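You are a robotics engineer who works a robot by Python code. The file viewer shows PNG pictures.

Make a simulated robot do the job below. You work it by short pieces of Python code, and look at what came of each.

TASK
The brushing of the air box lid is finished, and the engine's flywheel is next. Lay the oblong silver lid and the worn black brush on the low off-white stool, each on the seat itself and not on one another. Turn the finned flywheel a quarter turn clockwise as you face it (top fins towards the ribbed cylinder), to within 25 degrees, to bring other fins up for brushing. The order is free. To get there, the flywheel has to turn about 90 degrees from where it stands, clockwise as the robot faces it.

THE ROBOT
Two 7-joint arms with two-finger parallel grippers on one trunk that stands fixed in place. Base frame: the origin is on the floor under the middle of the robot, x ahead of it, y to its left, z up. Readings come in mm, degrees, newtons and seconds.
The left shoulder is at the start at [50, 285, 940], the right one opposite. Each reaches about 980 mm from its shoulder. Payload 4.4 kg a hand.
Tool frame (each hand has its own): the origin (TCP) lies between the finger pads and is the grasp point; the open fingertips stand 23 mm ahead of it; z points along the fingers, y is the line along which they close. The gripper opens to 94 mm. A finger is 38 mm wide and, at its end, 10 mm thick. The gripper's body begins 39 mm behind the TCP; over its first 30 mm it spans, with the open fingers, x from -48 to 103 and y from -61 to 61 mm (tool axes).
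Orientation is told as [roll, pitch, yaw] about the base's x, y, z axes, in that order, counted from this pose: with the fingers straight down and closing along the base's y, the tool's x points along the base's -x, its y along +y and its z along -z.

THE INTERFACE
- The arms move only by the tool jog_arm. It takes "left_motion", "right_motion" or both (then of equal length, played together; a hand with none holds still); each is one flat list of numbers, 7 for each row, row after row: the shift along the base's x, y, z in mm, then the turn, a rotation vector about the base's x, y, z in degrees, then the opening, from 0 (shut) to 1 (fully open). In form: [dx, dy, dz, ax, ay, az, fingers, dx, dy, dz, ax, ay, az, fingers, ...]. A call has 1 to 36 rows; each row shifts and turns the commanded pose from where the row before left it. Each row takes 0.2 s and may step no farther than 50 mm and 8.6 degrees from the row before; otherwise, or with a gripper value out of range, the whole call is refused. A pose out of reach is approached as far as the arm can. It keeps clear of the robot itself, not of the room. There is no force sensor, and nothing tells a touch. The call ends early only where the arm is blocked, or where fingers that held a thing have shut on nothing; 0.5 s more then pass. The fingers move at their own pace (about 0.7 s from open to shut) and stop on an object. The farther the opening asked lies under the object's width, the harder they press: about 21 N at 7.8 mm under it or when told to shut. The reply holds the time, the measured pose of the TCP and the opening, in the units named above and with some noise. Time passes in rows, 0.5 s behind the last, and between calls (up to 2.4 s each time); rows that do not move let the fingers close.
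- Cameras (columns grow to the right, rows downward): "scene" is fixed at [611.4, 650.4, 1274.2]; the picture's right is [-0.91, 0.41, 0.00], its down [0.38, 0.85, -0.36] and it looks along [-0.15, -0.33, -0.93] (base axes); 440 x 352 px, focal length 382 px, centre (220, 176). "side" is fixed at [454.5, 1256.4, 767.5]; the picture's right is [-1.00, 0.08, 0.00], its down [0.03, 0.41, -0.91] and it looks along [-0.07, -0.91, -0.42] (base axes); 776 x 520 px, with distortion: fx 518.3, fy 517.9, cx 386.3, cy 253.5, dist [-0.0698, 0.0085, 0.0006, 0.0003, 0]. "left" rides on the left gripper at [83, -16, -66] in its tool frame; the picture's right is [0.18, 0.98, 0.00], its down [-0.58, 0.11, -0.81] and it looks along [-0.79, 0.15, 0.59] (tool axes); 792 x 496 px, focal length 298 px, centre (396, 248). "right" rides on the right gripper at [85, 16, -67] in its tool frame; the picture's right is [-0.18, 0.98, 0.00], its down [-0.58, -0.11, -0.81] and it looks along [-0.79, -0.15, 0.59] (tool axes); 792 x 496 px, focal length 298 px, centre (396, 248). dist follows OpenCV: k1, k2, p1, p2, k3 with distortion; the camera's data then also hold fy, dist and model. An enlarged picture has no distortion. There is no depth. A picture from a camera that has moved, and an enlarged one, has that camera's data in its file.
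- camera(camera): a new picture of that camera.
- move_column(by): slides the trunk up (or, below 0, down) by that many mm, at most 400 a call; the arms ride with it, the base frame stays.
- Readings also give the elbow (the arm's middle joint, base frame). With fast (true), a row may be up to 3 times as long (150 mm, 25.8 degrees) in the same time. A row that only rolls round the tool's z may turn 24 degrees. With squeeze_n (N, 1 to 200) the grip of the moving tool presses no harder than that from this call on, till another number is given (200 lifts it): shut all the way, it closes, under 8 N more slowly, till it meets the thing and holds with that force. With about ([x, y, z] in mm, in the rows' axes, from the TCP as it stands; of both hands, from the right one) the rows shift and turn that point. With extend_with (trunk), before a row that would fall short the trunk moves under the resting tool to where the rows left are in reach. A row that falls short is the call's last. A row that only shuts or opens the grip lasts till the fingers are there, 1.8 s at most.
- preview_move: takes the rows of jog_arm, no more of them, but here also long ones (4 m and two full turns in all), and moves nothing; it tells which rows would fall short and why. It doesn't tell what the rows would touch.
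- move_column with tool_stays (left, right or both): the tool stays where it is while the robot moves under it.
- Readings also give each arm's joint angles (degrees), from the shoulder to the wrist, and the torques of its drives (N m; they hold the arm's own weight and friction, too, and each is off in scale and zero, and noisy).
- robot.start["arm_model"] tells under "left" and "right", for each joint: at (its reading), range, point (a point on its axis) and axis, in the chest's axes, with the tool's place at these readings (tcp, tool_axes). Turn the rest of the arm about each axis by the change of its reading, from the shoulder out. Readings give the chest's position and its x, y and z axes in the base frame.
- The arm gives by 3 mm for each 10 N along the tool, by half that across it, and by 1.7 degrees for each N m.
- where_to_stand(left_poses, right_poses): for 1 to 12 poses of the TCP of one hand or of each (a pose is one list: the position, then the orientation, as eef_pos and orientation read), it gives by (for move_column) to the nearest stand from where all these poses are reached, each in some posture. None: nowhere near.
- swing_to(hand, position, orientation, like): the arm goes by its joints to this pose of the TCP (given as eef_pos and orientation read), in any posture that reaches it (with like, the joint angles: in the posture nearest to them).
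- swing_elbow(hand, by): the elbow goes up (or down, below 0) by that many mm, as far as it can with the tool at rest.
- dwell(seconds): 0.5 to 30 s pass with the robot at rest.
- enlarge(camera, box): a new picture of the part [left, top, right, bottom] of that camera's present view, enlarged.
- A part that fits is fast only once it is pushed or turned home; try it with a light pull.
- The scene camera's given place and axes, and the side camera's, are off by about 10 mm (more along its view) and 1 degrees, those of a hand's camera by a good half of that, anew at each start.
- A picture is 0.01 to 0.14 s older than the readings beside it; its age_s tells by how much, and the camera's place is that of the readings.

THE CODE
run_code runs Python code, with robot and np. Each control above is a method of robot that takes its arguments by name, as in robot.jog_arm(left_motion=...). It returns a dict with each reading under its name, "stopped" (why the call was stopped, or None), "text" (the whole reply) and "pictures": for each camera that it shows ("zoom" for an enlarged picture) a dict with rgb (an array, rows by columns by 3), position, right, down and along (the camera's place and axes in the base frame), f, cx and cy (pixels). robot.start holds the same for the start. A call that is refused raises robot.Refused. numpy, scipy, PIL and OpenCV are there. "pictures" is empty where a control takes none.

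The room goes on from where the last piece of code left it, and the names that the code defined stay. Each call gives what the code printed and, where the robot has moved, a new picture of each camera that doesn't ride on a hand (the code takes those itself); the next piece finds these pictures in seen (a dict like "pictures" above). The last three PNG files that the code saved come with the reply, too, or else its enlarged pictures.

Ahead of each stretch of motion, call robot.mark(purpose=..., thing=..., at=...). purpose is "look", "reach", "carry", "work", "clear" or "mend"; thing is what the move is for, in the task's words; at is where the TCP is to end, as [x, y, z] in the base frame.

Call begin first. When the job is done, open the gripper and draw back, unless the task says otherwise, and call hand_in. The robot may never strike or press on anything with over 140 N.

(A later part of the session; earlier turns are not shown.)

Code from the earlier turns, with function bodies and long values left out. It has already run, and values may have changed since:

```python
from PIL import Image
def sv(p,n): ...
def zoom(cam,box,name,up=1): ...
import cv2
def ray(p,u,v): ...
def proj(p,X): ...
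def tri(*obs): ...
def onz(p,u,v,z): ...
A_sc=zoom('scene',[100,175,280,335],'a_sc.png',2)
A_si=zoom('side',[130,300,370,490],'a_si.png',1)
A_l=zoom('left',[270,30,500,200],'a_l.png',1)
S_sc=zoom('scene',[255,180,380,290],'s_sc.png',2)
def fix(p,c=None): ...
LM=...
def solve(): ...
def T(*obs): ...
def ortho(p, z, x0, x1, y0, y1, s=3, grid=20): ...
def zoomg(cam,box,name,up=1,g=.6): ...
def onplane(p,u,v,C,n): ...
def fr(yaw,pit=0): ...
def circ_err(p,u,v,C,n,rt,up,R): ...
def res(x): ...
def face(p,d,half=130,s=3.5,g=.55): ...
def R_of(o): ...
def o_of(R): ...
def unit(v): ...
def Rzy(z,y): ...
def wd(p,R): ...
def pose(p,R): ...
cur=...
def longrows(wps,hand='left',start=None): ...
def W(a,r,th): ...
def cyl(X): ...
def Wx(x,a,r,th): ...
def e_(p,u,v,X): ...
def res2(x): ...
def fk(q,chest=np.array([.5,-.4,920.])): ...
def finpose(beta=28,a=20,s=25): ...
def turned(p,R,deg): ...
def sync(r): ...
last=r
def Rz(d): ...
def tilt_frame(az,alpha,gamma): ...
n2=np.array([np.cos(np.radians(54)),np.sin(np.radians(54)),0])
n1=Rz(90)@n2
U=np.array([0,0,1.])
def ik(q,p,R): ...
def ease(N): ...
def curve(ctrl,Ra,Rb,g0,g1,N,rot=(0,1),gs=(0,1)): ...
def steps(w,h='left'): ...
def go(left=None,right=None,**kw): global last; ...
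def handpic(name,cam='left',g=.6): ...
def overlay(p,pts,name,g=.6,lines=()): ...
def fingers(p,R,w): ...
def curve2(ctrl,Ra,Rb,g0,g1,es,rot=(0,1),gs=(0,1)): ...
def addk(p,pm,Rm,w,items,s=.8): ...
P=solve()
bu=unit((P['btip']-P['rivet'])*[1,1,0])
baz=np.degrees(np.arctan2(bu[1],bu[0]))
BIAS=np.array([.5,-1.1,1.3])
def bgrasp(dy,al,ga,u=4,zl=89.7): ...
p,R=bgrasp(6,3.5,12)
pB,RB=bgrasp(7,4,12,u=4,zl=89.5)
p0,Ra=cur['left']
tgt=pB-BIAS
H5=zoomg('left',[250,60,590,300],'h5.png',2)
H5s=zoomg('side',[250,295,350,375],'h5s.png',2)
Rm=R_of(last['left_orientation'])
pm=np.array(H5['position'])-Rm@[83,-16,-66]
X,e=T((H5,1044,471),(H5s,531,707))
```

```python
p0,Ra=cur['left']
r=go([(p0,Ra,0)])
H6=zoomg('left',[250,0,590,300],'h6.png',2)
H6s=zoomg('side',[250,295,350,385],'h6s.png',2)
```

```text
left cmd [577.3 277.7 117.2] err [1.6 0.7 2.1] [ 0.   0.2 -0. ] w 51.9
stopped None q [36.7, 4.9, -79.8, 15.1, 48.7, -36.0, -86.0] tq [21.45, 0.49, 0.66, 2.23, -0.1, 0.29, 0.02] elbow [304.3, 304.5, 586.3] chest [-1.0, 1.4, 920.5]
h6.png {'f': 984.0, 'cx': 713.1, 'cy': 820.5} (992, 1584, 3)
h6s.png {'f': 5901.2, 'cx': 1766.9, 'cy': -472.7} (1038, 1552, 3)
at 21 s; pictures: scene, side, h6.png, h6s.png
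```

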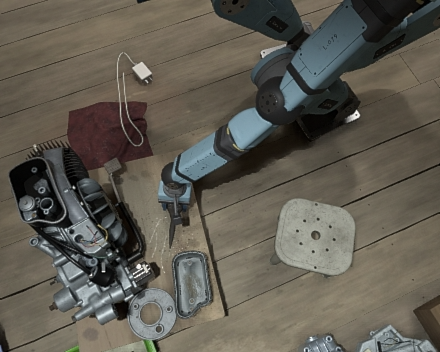

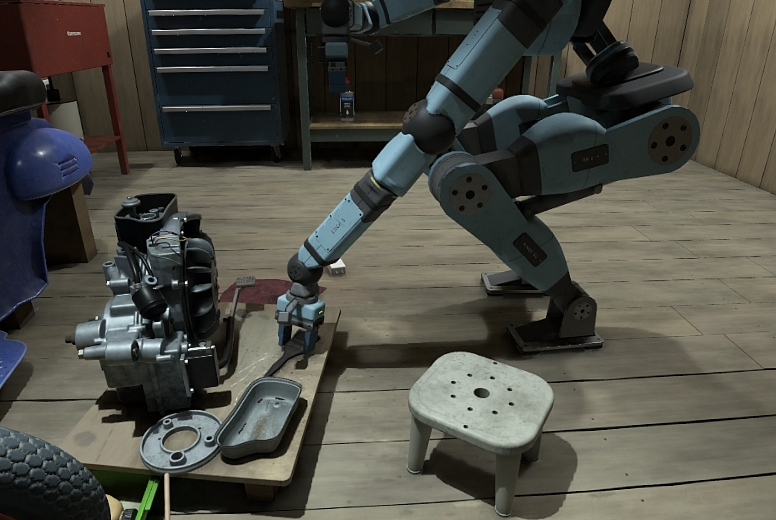

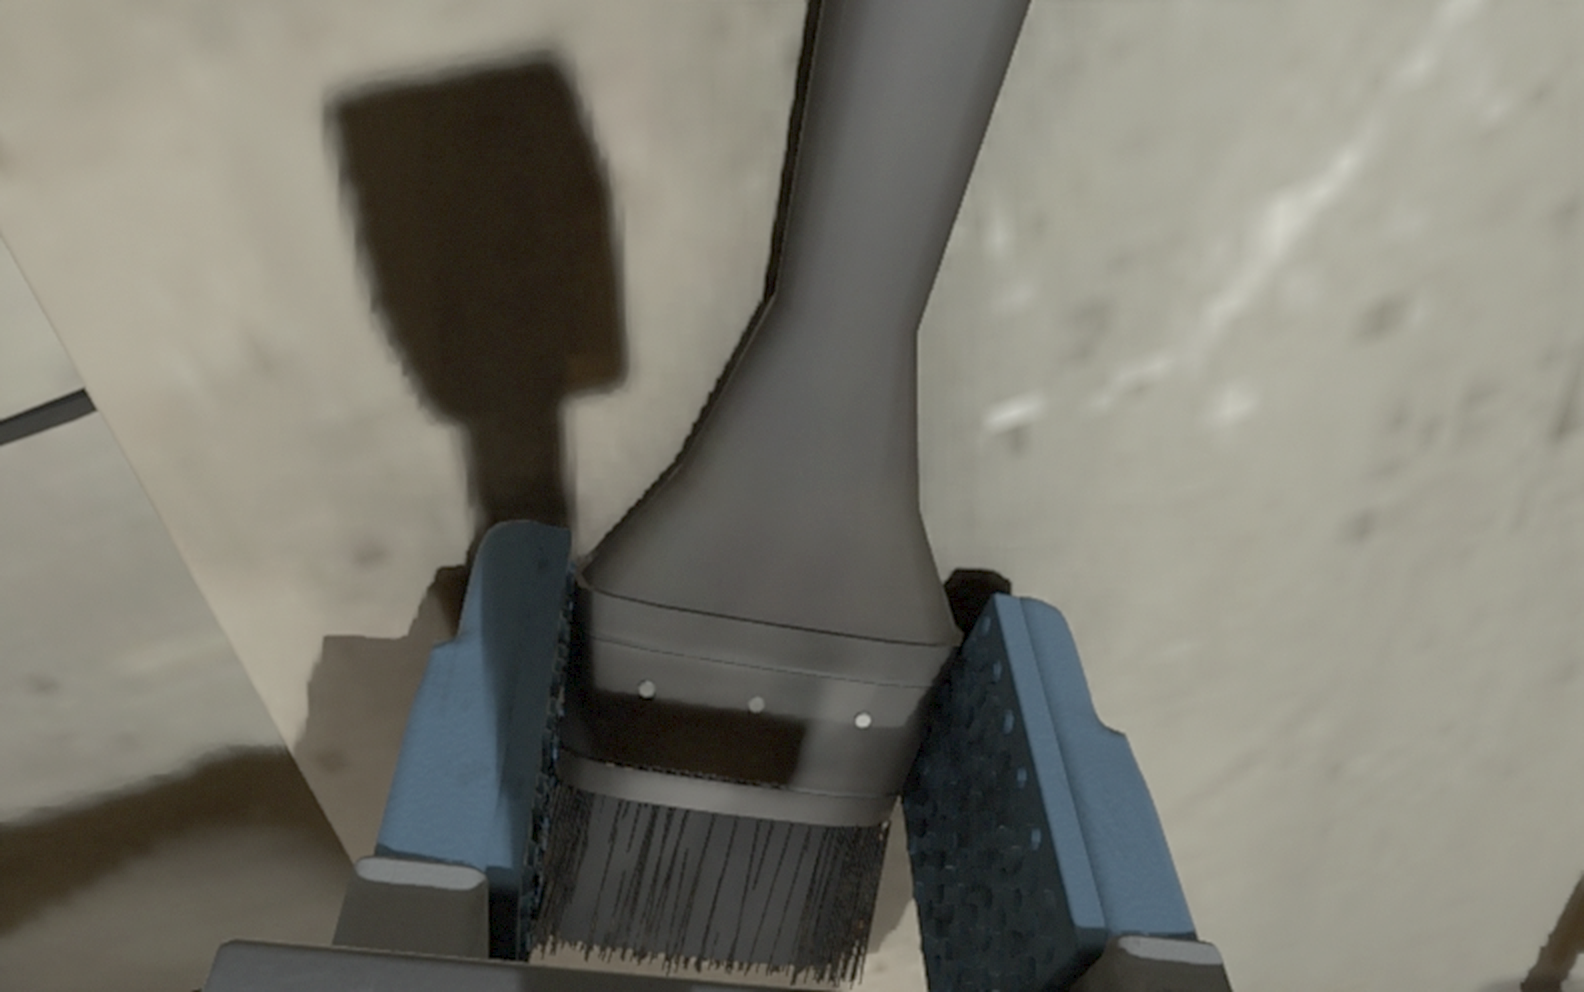

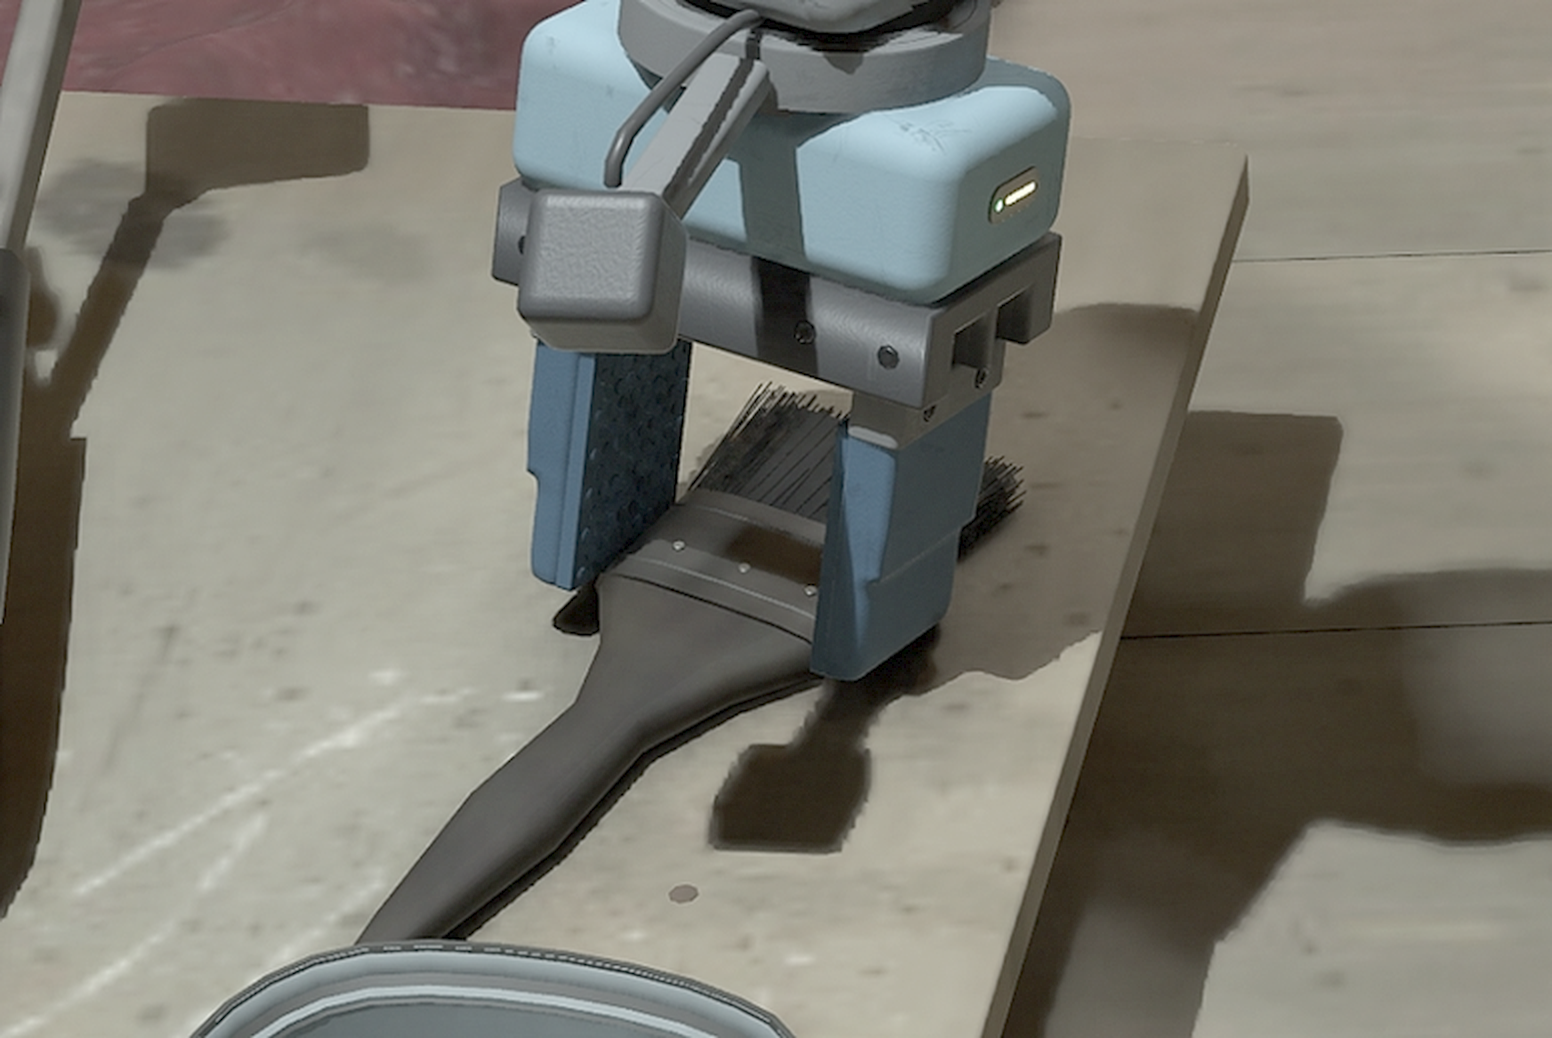

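```python
Rm=R_of(last['left_orientation']); pm=cur['left'][0]+[2,.5,1.9]
riv=T((H6,756,705),(H6s,744,568))[0]; print(riv,Rm.T@(riv-pm), T((H6,647,689),(H6s,810,590)),T((H6,863,720),(H6s,679,546)))
Zc=zoomg('scene',[130,190,250,335],'zc.png',2)
ST=P['st_c'].copy()
baz2=63.; bu2=Rz(baz2)@[1,0,0]; bw=Rz(-90)@bu2
brush_out=np.array([riv+u*bu2+w*bw for u,w in [(-56,30),(-15,25),(15,25),(47,7),(80,9),(140,1),(140,-1),(80,-9),(47,-7),(15,-25),(-15,-25),(-56,-30)]])
lid_px=[(365,375),(380,345),(430,333),(480,337),(505,350),(520,430),(535,540),(525,572),(485,590),(450,620),(415,634),(385,620),(373,560),(368,470),(360,400)]
lid_out=np.array([onz(fix(A_sc),u,v,129) for u,v in lid_px]); print(lid_out)
lc=np.array([619,519,89.]); laz=76
QB=Rz(144-baz2); bc=riv+bu2*42; tB=ST+n2*53+n1*5
QL=Rz(144-laz); tL=ST-n2*42
bo=(brush_out-bc)@QB.T+tB; lo=(lid_out-lc)@QL.T+tL
im=ortho(S_sc,169,70,400,390,710,2.5)
for o in (bo,lo): cv2.polylines(im,[np.round(np.c_[(710-o[:,1])*2.5,(400-o[:,0])*2.5]).astype(np.int32)],True,(255,0,0),2)
Image.fromarray(im).save('o1.png')
Image.fromarray(np.hstack([ortho(p,127,540,720,410,640,2.5) for p in (A_sc,A_si,A_l)])).save('o2.png')
```

```text
[581.  278.7 101.1] [-2.54886847  0.07027392 17.86785692] (array([567.7, 285.8, 100.1]), [0.4, 0.4]) (array([594.4, 271.7, 102.1]), [0.6, 0.6])
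zc.png {'f': 1855.6, 'cx': 586.1, 'cy': -67.5} (704, 880, 3)
[[648.1 443.9 129. ]
 [631.5 429.1 129. ]
 [597.2 434.9 129. ]
 [566.8 450.9 129. ]
 [554.5 465.8 129. ]
 [565.7 519.  129. ]
 [584.  587.9 129. ]
 [597.7 603.7 129. ]
 [625.9 603.6 129. ]
 [653.6 611.6 129. ]
 [677.4 610.5 129. ]
 [692.1 594.9 129. ]
 [685.9 557.5 129. ]
 [668.6 503.  129. ]
 [657.2 458.2 129. ]]
at 21 s; pictures: zc.png, o1.png, o2.png
```

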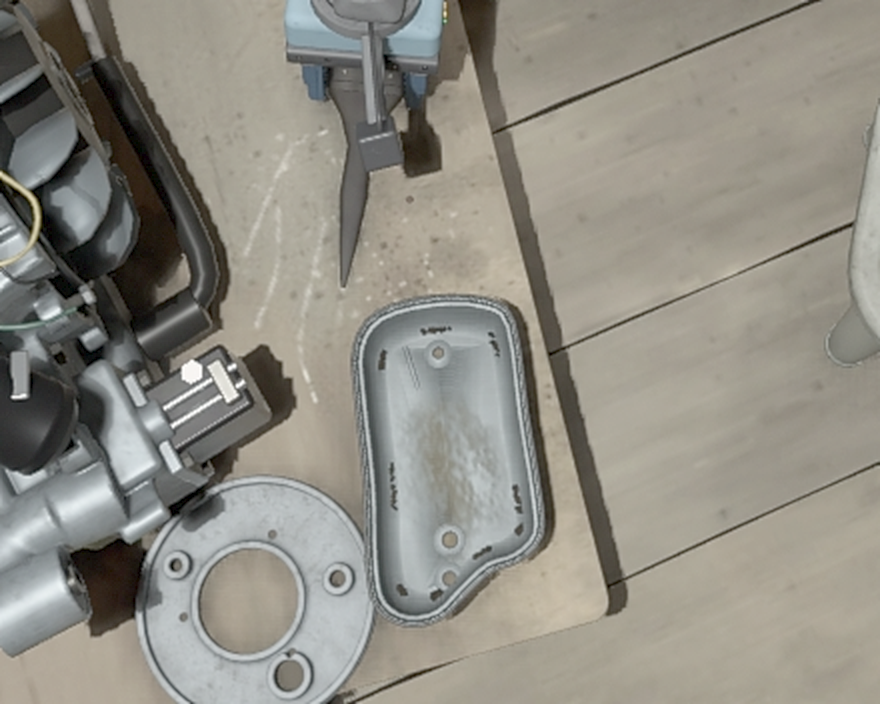

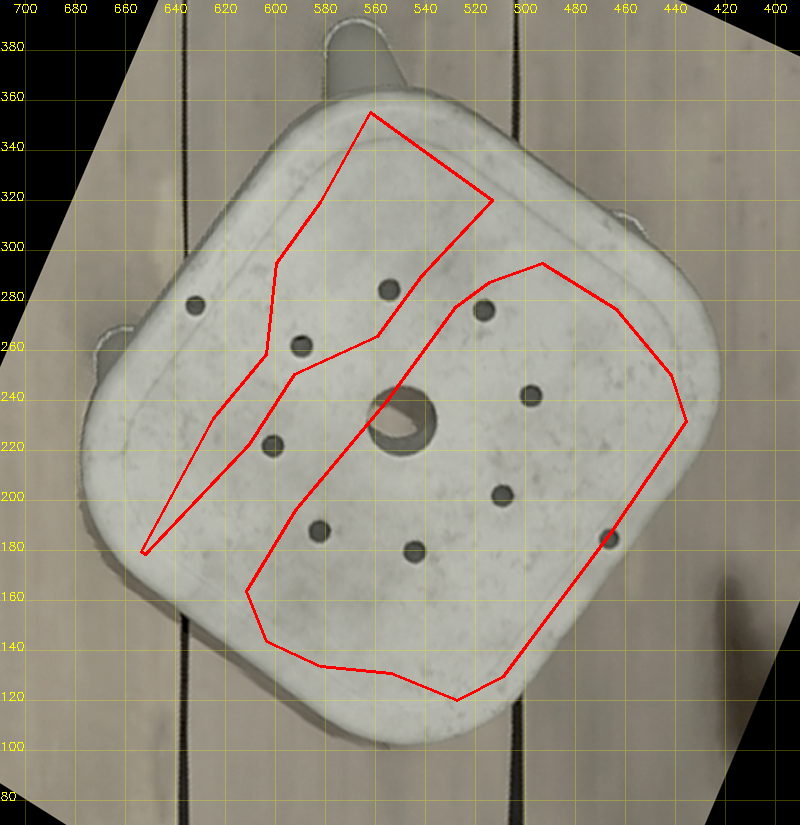

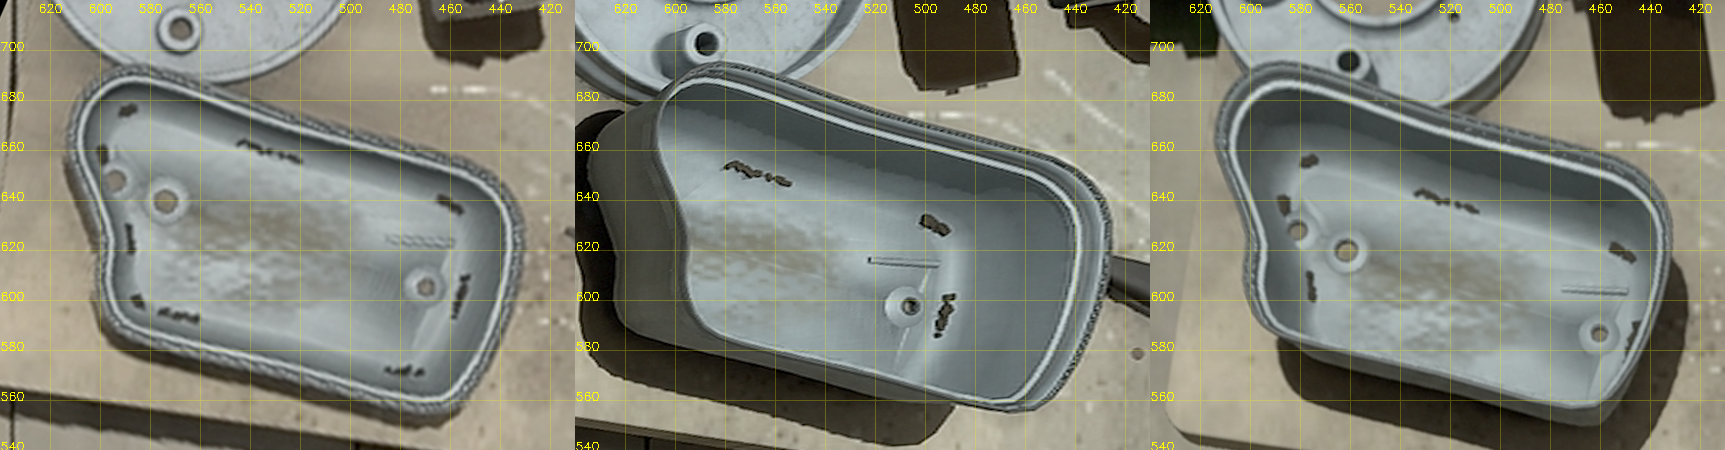

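```python
tB=ST+n2*55+n1*7
p0,Ra=cur['left']; pickB=p0.copy()
pB2=tB+QB@(pm-bc)-[.8,-.7,0]; pB2[2]=p0[2]+80.5; RB2=QB@Ra
ab=pB2+U*22
wl=curve([p0,p0+[-15,0,130],p0+[-60,40,175],ab+[20,-20,70],ab],Ra,RB2,0,0,22,rot=(.1,.95)); print(steps(wl))
for p,R,g in wl[::2]:
    o=(brush_out-pm)@(R@Ra.T).T+p; print(p.round(),'tip',o[5].round(),'low',round(o[:,2].min()-12))
robot.mark(purpose='carry',thing='worn black brush',at=[float(v) for v in pB2])
r=go(wl)
H7=handpic('h7.png')
H7s=zoomg('side',[395,310,565,460],'h7s.png',2)
H7c=zoomg('scene',[255,180,380,300],'h7c.png',2)
```

```text
(22, np.float64(26.4), np.float64(6.2))
[577. 278. 122.] tip [643. 403. 104.] low 92
[570. 280. 159.] tip [637. 405. 141.] low 129
[552. 293. 206.] tip [606. 424. 188.] low 176
[523. 321. 239.] tip [556. 459. 221.] low 209
[488. 357. 258.] tip [495. 498. 240.] low 228
[453. 395. 268.] tip [429. 534. 250.] low 238
[417. 433. 271.] tip [364. 564. 253.] low 241
[382. 473. 269.] tip [303. 590. 251.] low 239
[347. 511. 262.] tip [249. 614. 244.] low 232
[313. 549. 246.] tip [203. 637. 228.] low 216
[293. 570. 224.] tip [180. 655. 206.] low 194
left cmd [291.3 572.2 219.7] err [ 0.2 -0.7 -0.2] [-0.3 -0.1 -0. ] w 51.9
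stopped None q [12.0, 60.7, -69.6, 79.6, 48.4, -48.2, -0.9] tq [8.4, 19.1, 4.51, 3.34, -0.16, -0.31, 0.05] elbow [103.9, 643.7, 705.4] chest [-0.8, 1.6, 920.8]
h7s.png {'f': 3497.6, 'cx': 132.7, 'cy': -381.5} (1038, 1552, 3)
h7c.png {'f': 2242.2, 'cx': -131.5, 'cy': -22.9} (704, 880, 3)
at 26 s; pictures: scene, side, h7.png, h7s.png, h7c.png
```

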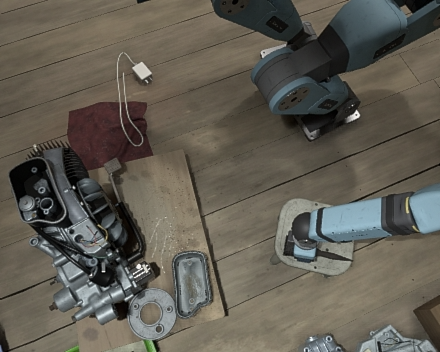

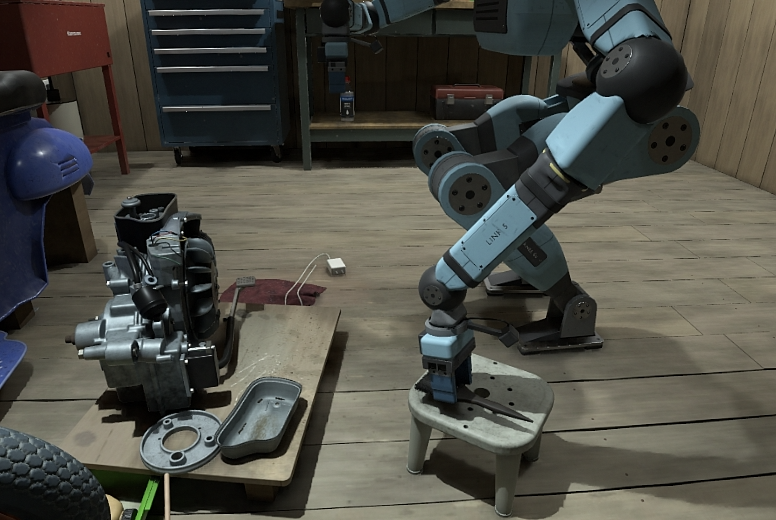

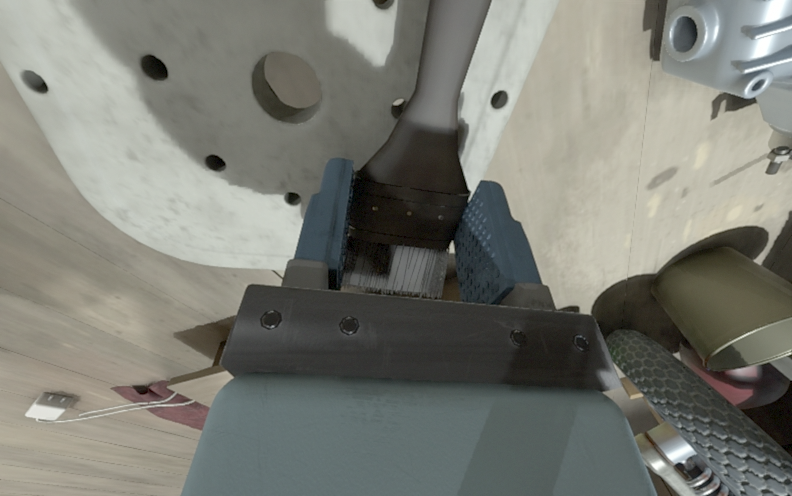

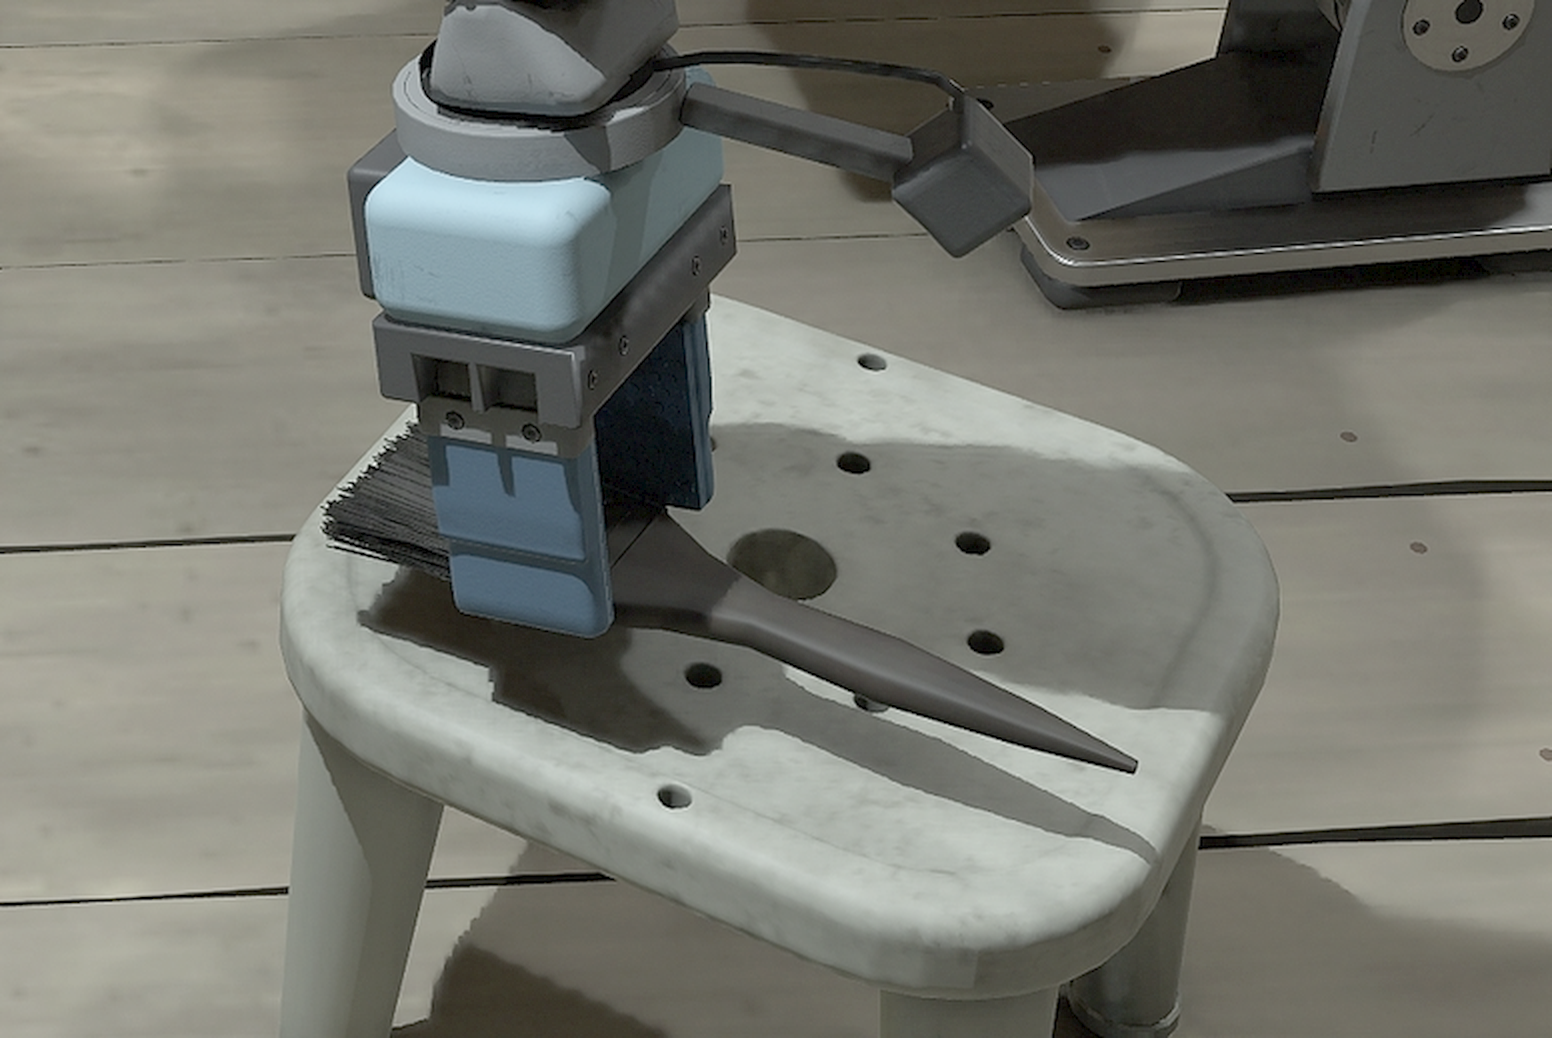

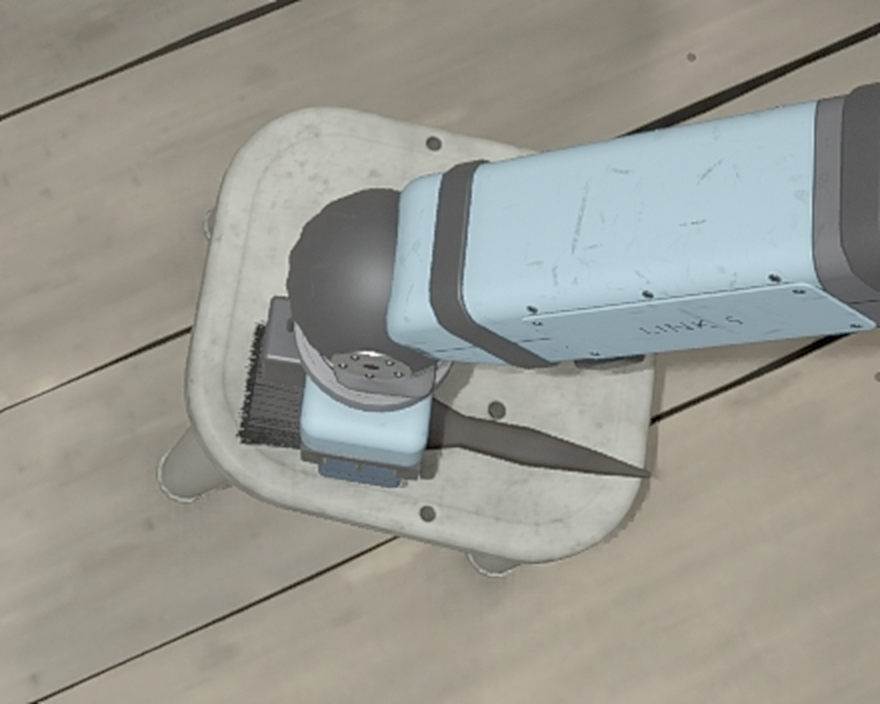

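```python
print('tip',T((H7s,1136,767),(H7c,649,474)))
for k,uv in {'st_c':(287,87),'st_1':(34,81),'st_2':(500,99),'st_3':(153,67)}.items():
    print(k,P[k].round(1),T((H7,*uv),LM[k][1]),T((H7,*uv),*LM[k]))
Rm=R_of(last['left_orientation']); pm7=np.array(H7['position'])-Rm@[83,-16,-66]; print(pm7,last['left_eef_pos'])
X,e=T((H7,352,160),(H7s,698,509)); print(X,e,Rm.T@(X-pm7))
print('low corner',pm7+Rm@[-19,-32,23],'rivet',pm7+Rm@[-2.5,0,17.9])
```

```text
tip (array([178.2, 658.3, 196.7]), [0.1, 0.1])
st_c [231.3 549.3 168.2] (array([230.5, 549. , 167.7]), [0.6, 0.6]) (array([230.7, 549.1, 167.6]), [0.7, 0.5, 0.5])
st_1 [184.8 466.8 169.4] (array([184. , 464.9, 168. ]), [0.2, 0.2]) (array([184.6, 466.7, 169.5]), [0.4, 0.2, 0.2])
st_2 [277.9 632.1 169.8] (array([277.7, 631.3, 169.1]), [0.0, 0.0]) (array([277.7, 631.7, 169.2]), [0.4, 0.5, 0.2])
st_3 [201.4 508.8 167.4] (array([200.7, 506.8, 165.6]), [0.3, 0.3]) (array([201.1, 508.4, 167.3]), [0.6, 0.3, 0.5])
[292.37204368 571.53226592 219.55524503] [291.5, 571.5, 219.5]
[258.9 564.1 199.1] [0.3, 0.3] [ 18.43997376 -26.98938336  22.92539831]
low corner [285.91075465 538.93455958 191.10104876] rivet [292.11497274 573.20352117 201.56077865]
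at 26 s; pictures: none, as the robot has not moved
```

```python
p0,Ra=cur['left']; tgt=p0-U*22.2-n1*3
robot.mark(purpose='carry',thing='worn black brush',at=[float(v) for v in tgt])
r=go(curve([p0,tgt+U*10,tgt],Ra,Ra,0,0,5))
if r and not r['stopped']:
    robot.mark(purpose='clear',thing='worn black brush',at=[float(v) for v in tgt+U*40])
    r=go([(tgt,Ra,68/94)]+curve([tgt,tgt+U*40],Ra,Ra,68/94,68/94,4))
H8s=zoomg('side',[395,310,565,460],'h8s.png',2)
for al,ga,y,z in [(11,20,513,108),(12,20,510,108),(13,20,510,107),(12,22,505,107),(14,20,513,107),(12,20,500,107)]:
    R=tilt_frame(77.5,al,ga); tip=np.array([571.5+(y-513)*.22,y,z]); print(al,ga,y,z,round(wd(tip-23*R[:,2],R),1))
```

```text
left cmd [293.8 570.5 197.5] err [ 0.2 -1.3  2.7] [-0.3 -0.1 -0. ] w 51.9
stopped None q [12.2, 57.8, -69.7, 75.4, 48.4, -47.1, -2.3] tq [8.0, 18.12, 4.16, 2.31, -0.04, -0.25, -0.03] elbow [107.2, 631.2, 687.7] chest [-0.8, 1.5, 920.8]
left cmd [293.8 570.5 237.5] err [ 1.6 -0.1  0.8] [-0.1 -0.4  0.1] w 67.8
stopped None q [13.1, 62.9, -70.4, 83.0, 48.7, -49.4, 0.4] tq [8.47, 19.65, 4.75, 3.4, 0.03, -0.38, 0.03] elbow [105.9, 650.2, 720.0] chest [-0.8, 1.5, 920.5]
h8s.png {'f': 3497.6, 'cx': 132.7, 'cy': -381.5} (1038, 1552, 3)
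11 20 513 108 817.5
12 20 510 108 815.5
13 20 510 107 815.2
12 22 505 107 814.7
14 20 513 107 815.3
12 20 500 107 812.9
at 29 s; pictures: scene, side, h8s.png
```

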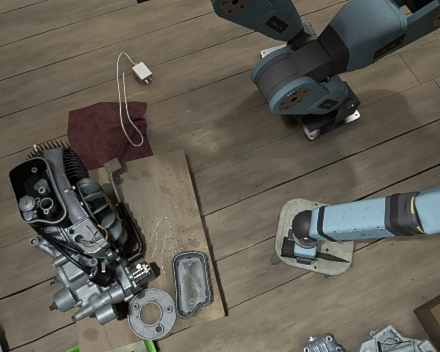

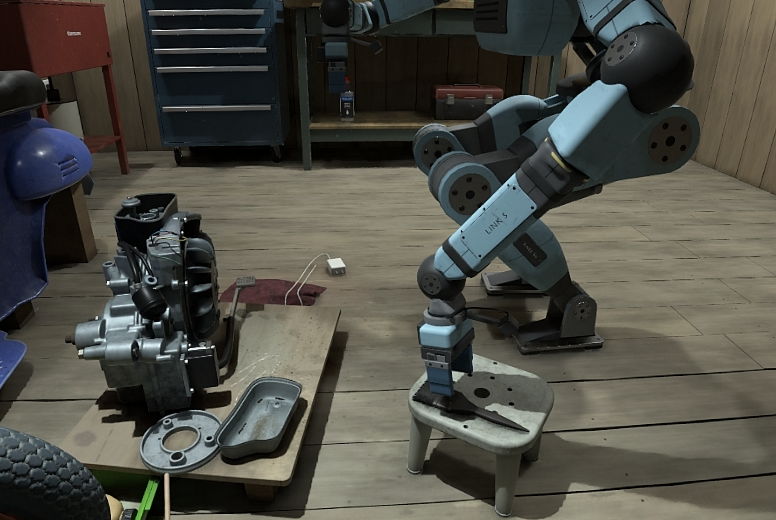

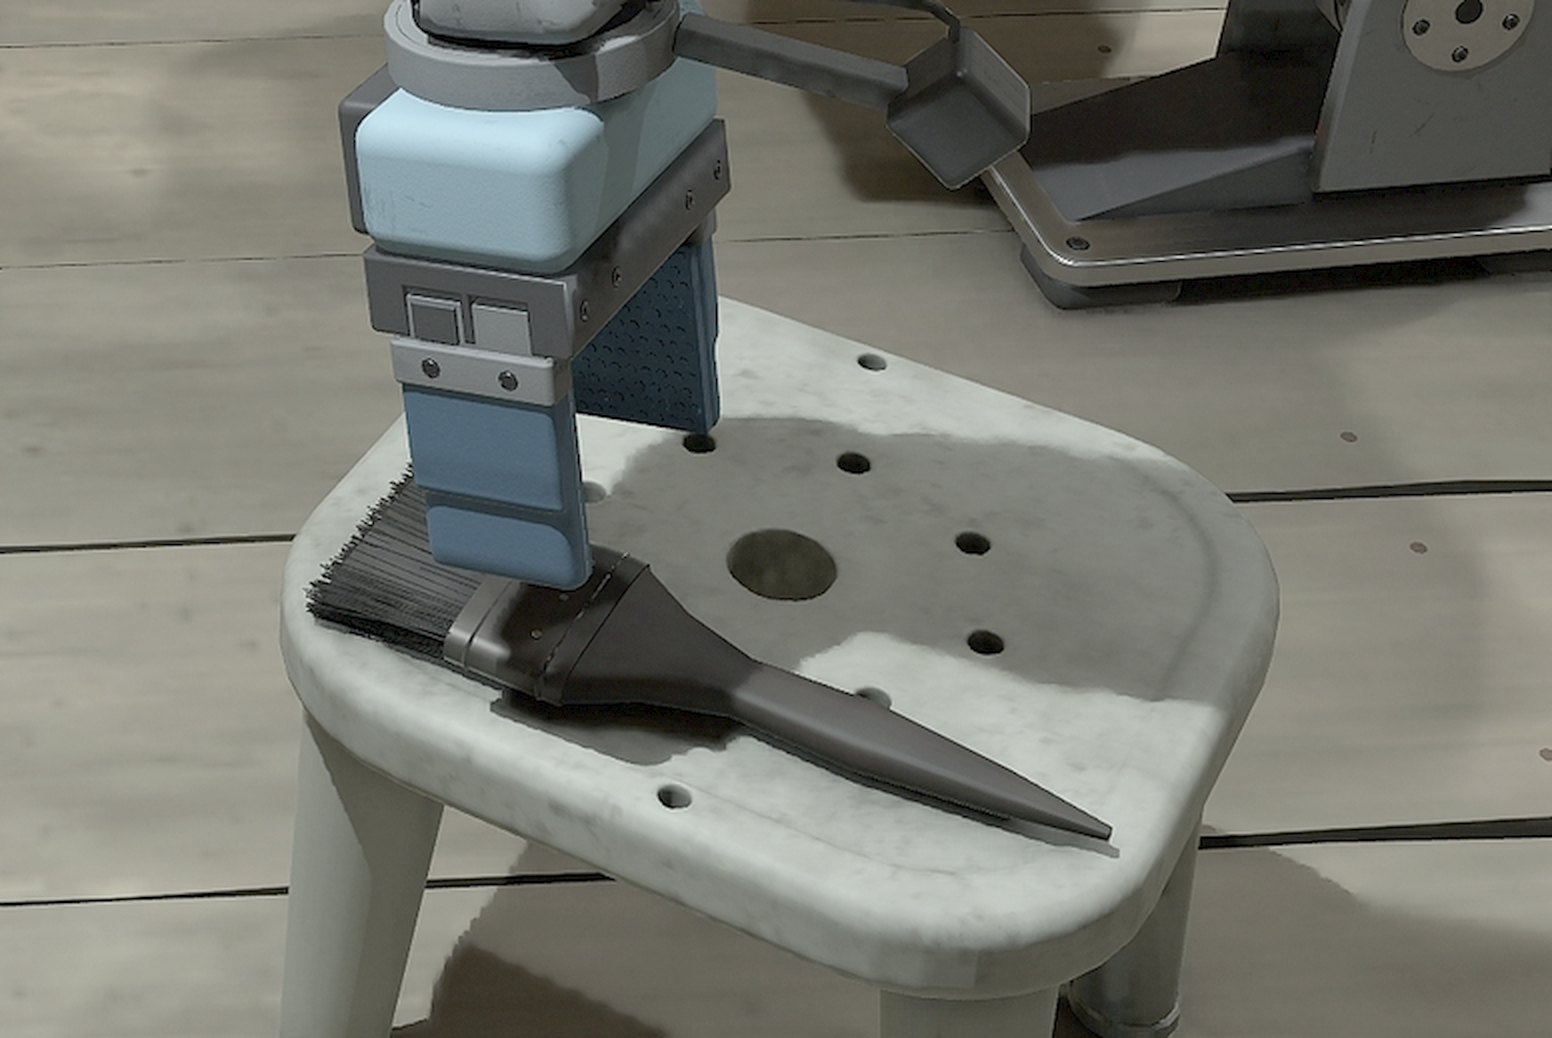

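```python
RL=tilt_frame(77.5,12,20); tipL=np.array([570.6,509,107.]); pL=tipL-23*RL[:,2]; print(wd(pL,RL))
p0,Ra=cur['left']; preL=pL-48*RL[:,2]
wl=curve([p0,p0+[25,-5,35],preL-75*RL[:,2],preL],Ra,RL,68/94,32/94,14,rot=(.03,.92),gs=(.15,.8)); print(steps(wl))
robot.mark(purpose='reach',thing='oblong silver lid',at=[float(v) for v in pL])
r=go(wl)
H9=handpic('h9.png')
H9s=zoomg('side',[205,335,345,470],'h9s.png',2)
H9c=zoomg('scene',[150,215,270,330],'h9c.png',2)
```

```text
815.8945347354451
(14, np.float64(26.9), np.float64(8.3))
left cmd [551.8 488.3 172.3] err [ 1.3 -1.1  0.2] [-0.2  0.2  0.1] w 31.0
stopped None q [34.3, 33.4, -81.5, 45.2, 33.8, -37.3, -54.9] tq [18.81, 10.71, 4.14, 1.98, -0.33, -0.19, 0.03] elbow [257.2, 497.7, 623.3] chest [0.4, 0.5, 920.2]
h9s.png {'f': 3863.4, 'cx': 1620.5, 'cy': -609.1} (1038, 1552, 3)
h9c.png {'f': 2339.6, 'cx': 501.7, 'cy': -238.3} (704, 880, 3)
at 32 s; pictures: scene, side, h9.png, h9s.png, h9c.png
```

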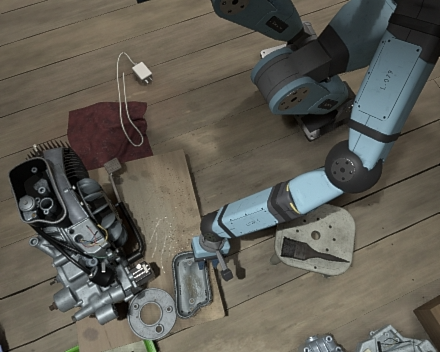

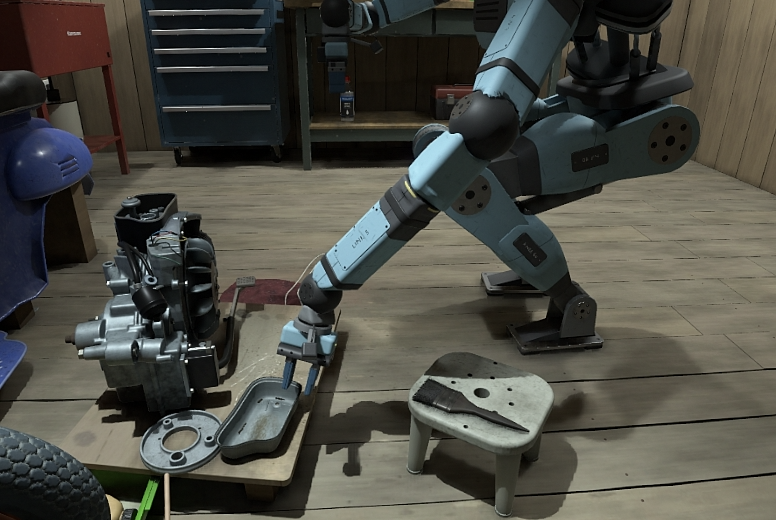

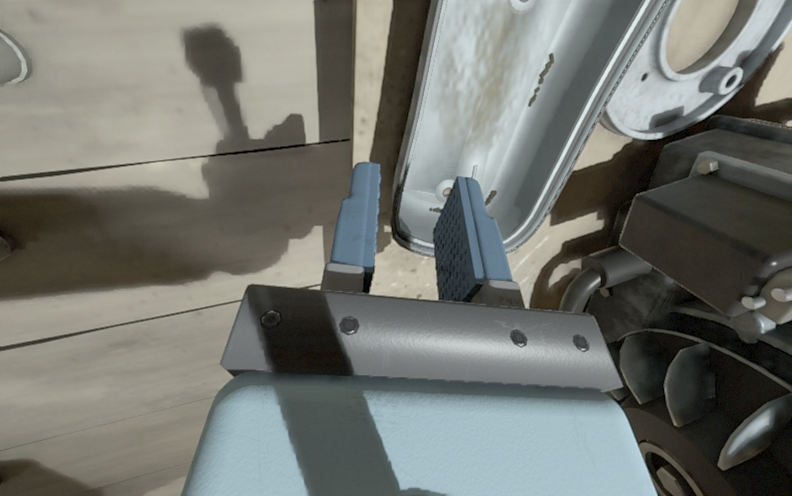

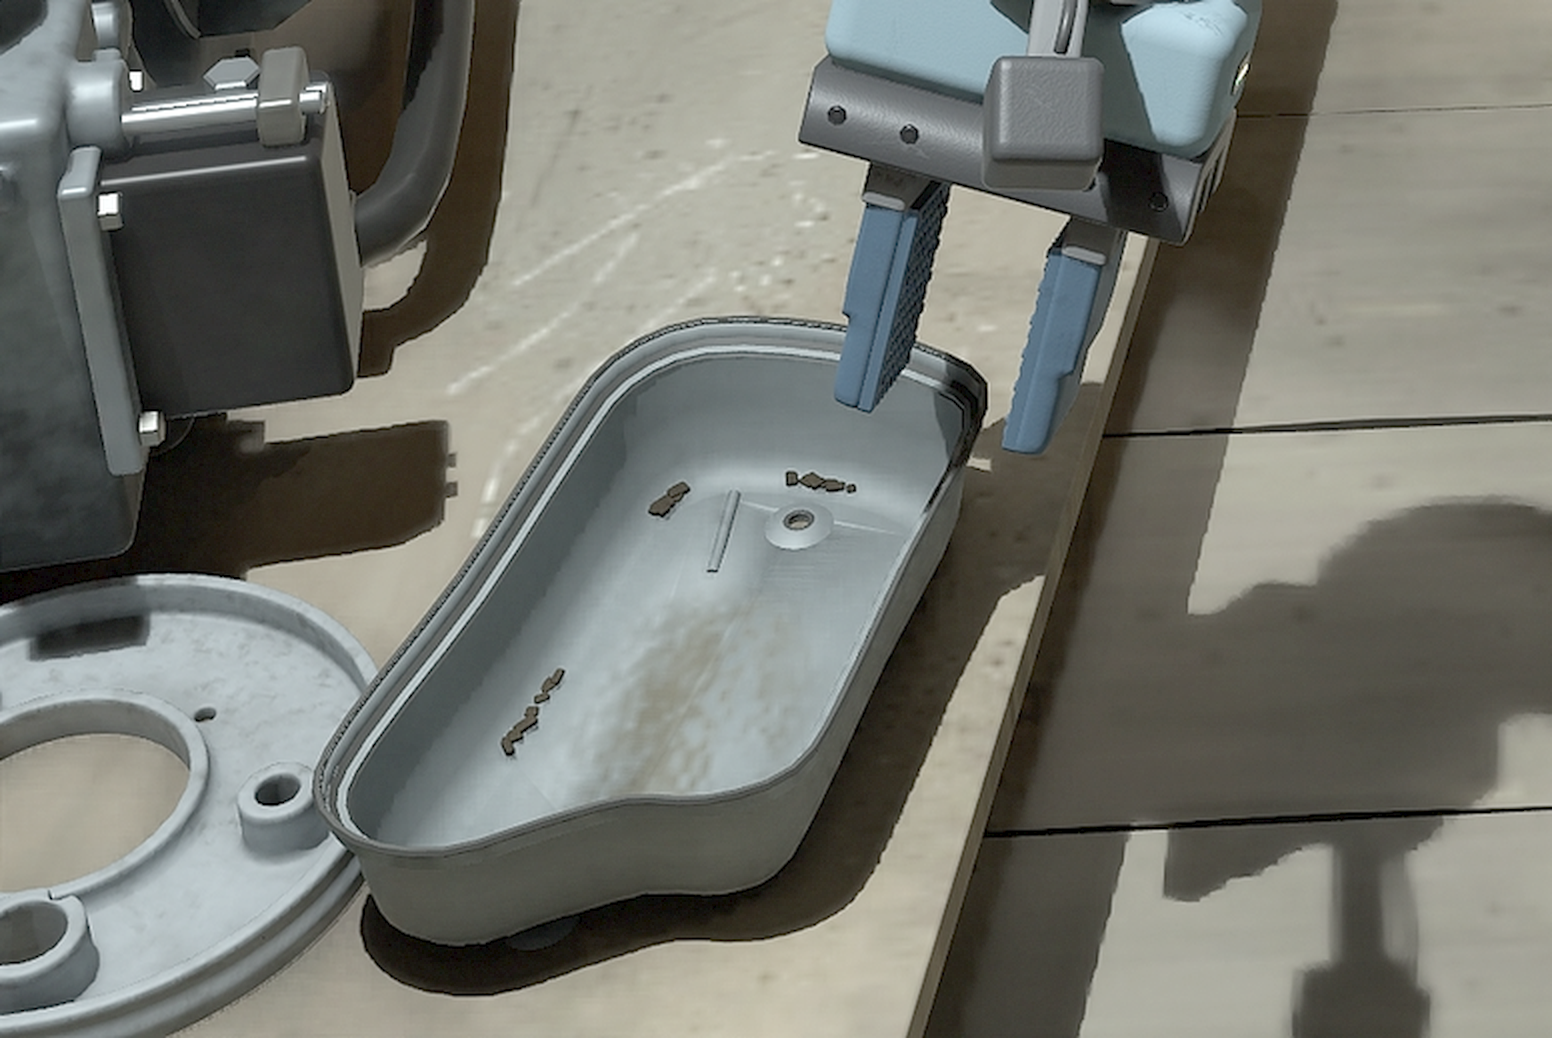

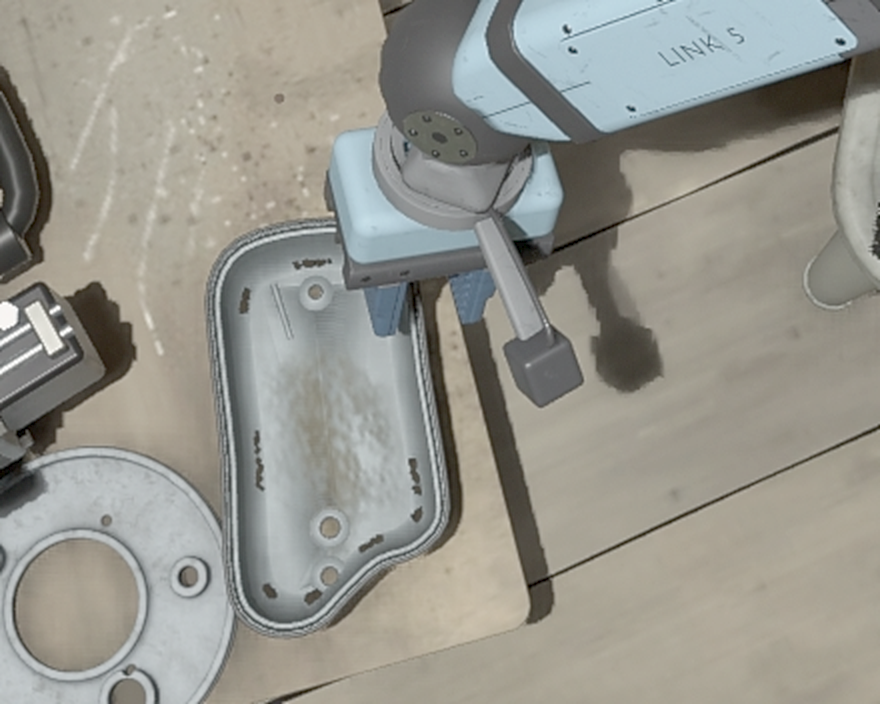

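```python
Rm=R_of(last['left_orientation']); pm9=np.array(H9['position'])-Rm@[83,-16,-66]; print(pm9)
for nm,uvs,z in (('outer',[(431,2),(414,90),(399,160)],131),('inner',[(445,2),(427,90),(411,160)],126)):
    for uv in uvs:
        X=onz(fix(H9),*uv,z); print(nm,X,(Rm.T@(X-pm9)).round(1),(RL.T@(X-pL)).round(1))
print(T((H9,522,0),(H9c,330,527)))
H9z=zoomg('left',[330,0,680,260],'h9z.png',2,g=1.3)
```

```text
[554.41219281 487.55141154 172.47074906]
outer [576.3 566.4 131. ] [62.9 -4.1 66.7] [62.3 -1.7 19.2]
outer [569.3 537.1 131. ] [34.6 -4.7 56.4] [34.1 -2.2  8.8]
outer [561.5 507.1 131. ] [ 5.5 -5.8 45.7] [ 5.  -3.3 -2. ]
inner [584.  566.5 126. ] [62.3  2.2 73.3] [61.8  4.6 25.9]
inner [577.1 535.8 126. ] [32.7  2.  62.7] [32.2  4.5 15.1]
inner [569.1 504.4 126. ] [ 2.3  1.  51.5] [1.9 3.5 3.8]
(array([640.7, 570. ,  90.8]), [2.0, 2.0])
h9z.png {'f': 1135.4, 'cx': 376.7, 'cy': 946.7} (992, 1584, 3)
at 32 s; pictures: h9z.png
```

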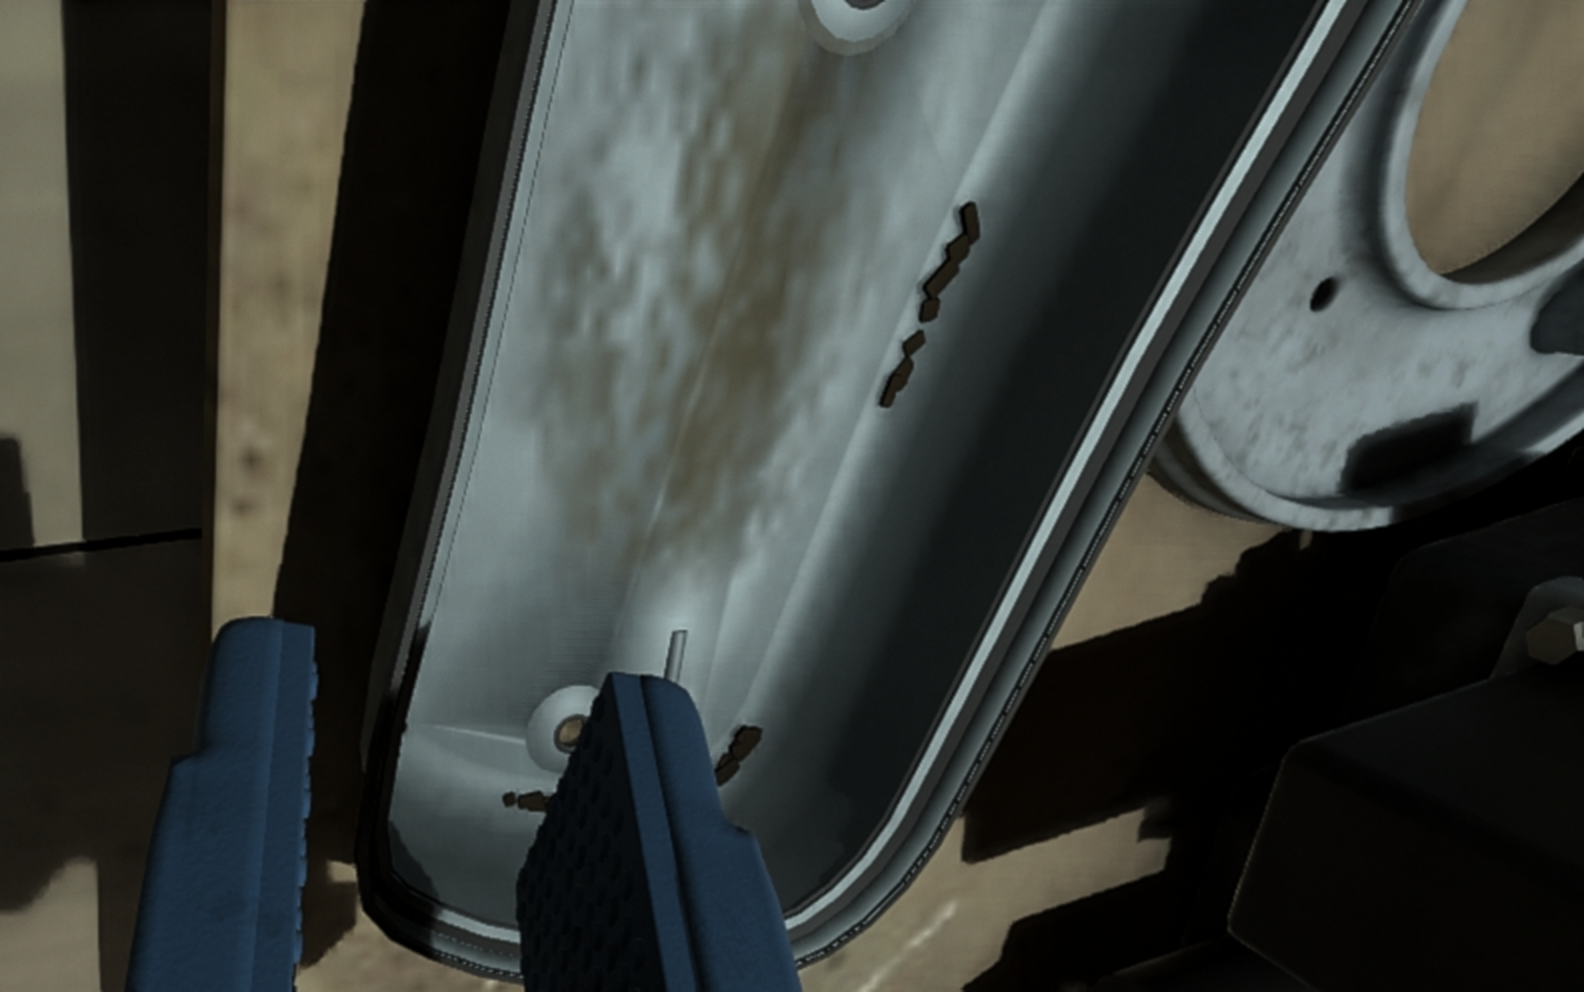

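```python
p0,Ra=cur['left']; tgt=pL-[1.8,-.3,1.5]
r=go(curve([p0,tgt],Ra,RL,32/94,22/94,6,gs=(.4,1))+[(tgt,RL,0)])
H10=handpic('h10.png',g=1)
H10s=zoomg('side',[205,335,345,470],'h10s.png',2)
H10c=zoomg('scene',[150,215,270,330],'h10c.png',2)
```

```text
left cmd [562.7 502.6 126.6] err [ 0.7 -1.4  0.6] [-0.3  0.2  0. ] w 7.6
stopped None q [34.5, 20.5, -79.0, 17.7, 46.0, -25.5, -72.8] tq [19.99, 7.8, 1.01, 0.13, -0.27, 0.08, 0.0] elbow [279.0, 414.8, 596.7] chest [0.3, 0.5, 920.3]
h10s.png {'f': 3863.4, 'cx': 1620.5, 'cy': -609.1} (1038, 1552, 3)
h10c.png {'f': 2339.6, 'cx': 501.7, 'cy': -238.3} (704, 880, 3)
at 34 s; pictures: scene, side, h10.png, h10s.png, h10c.png
```

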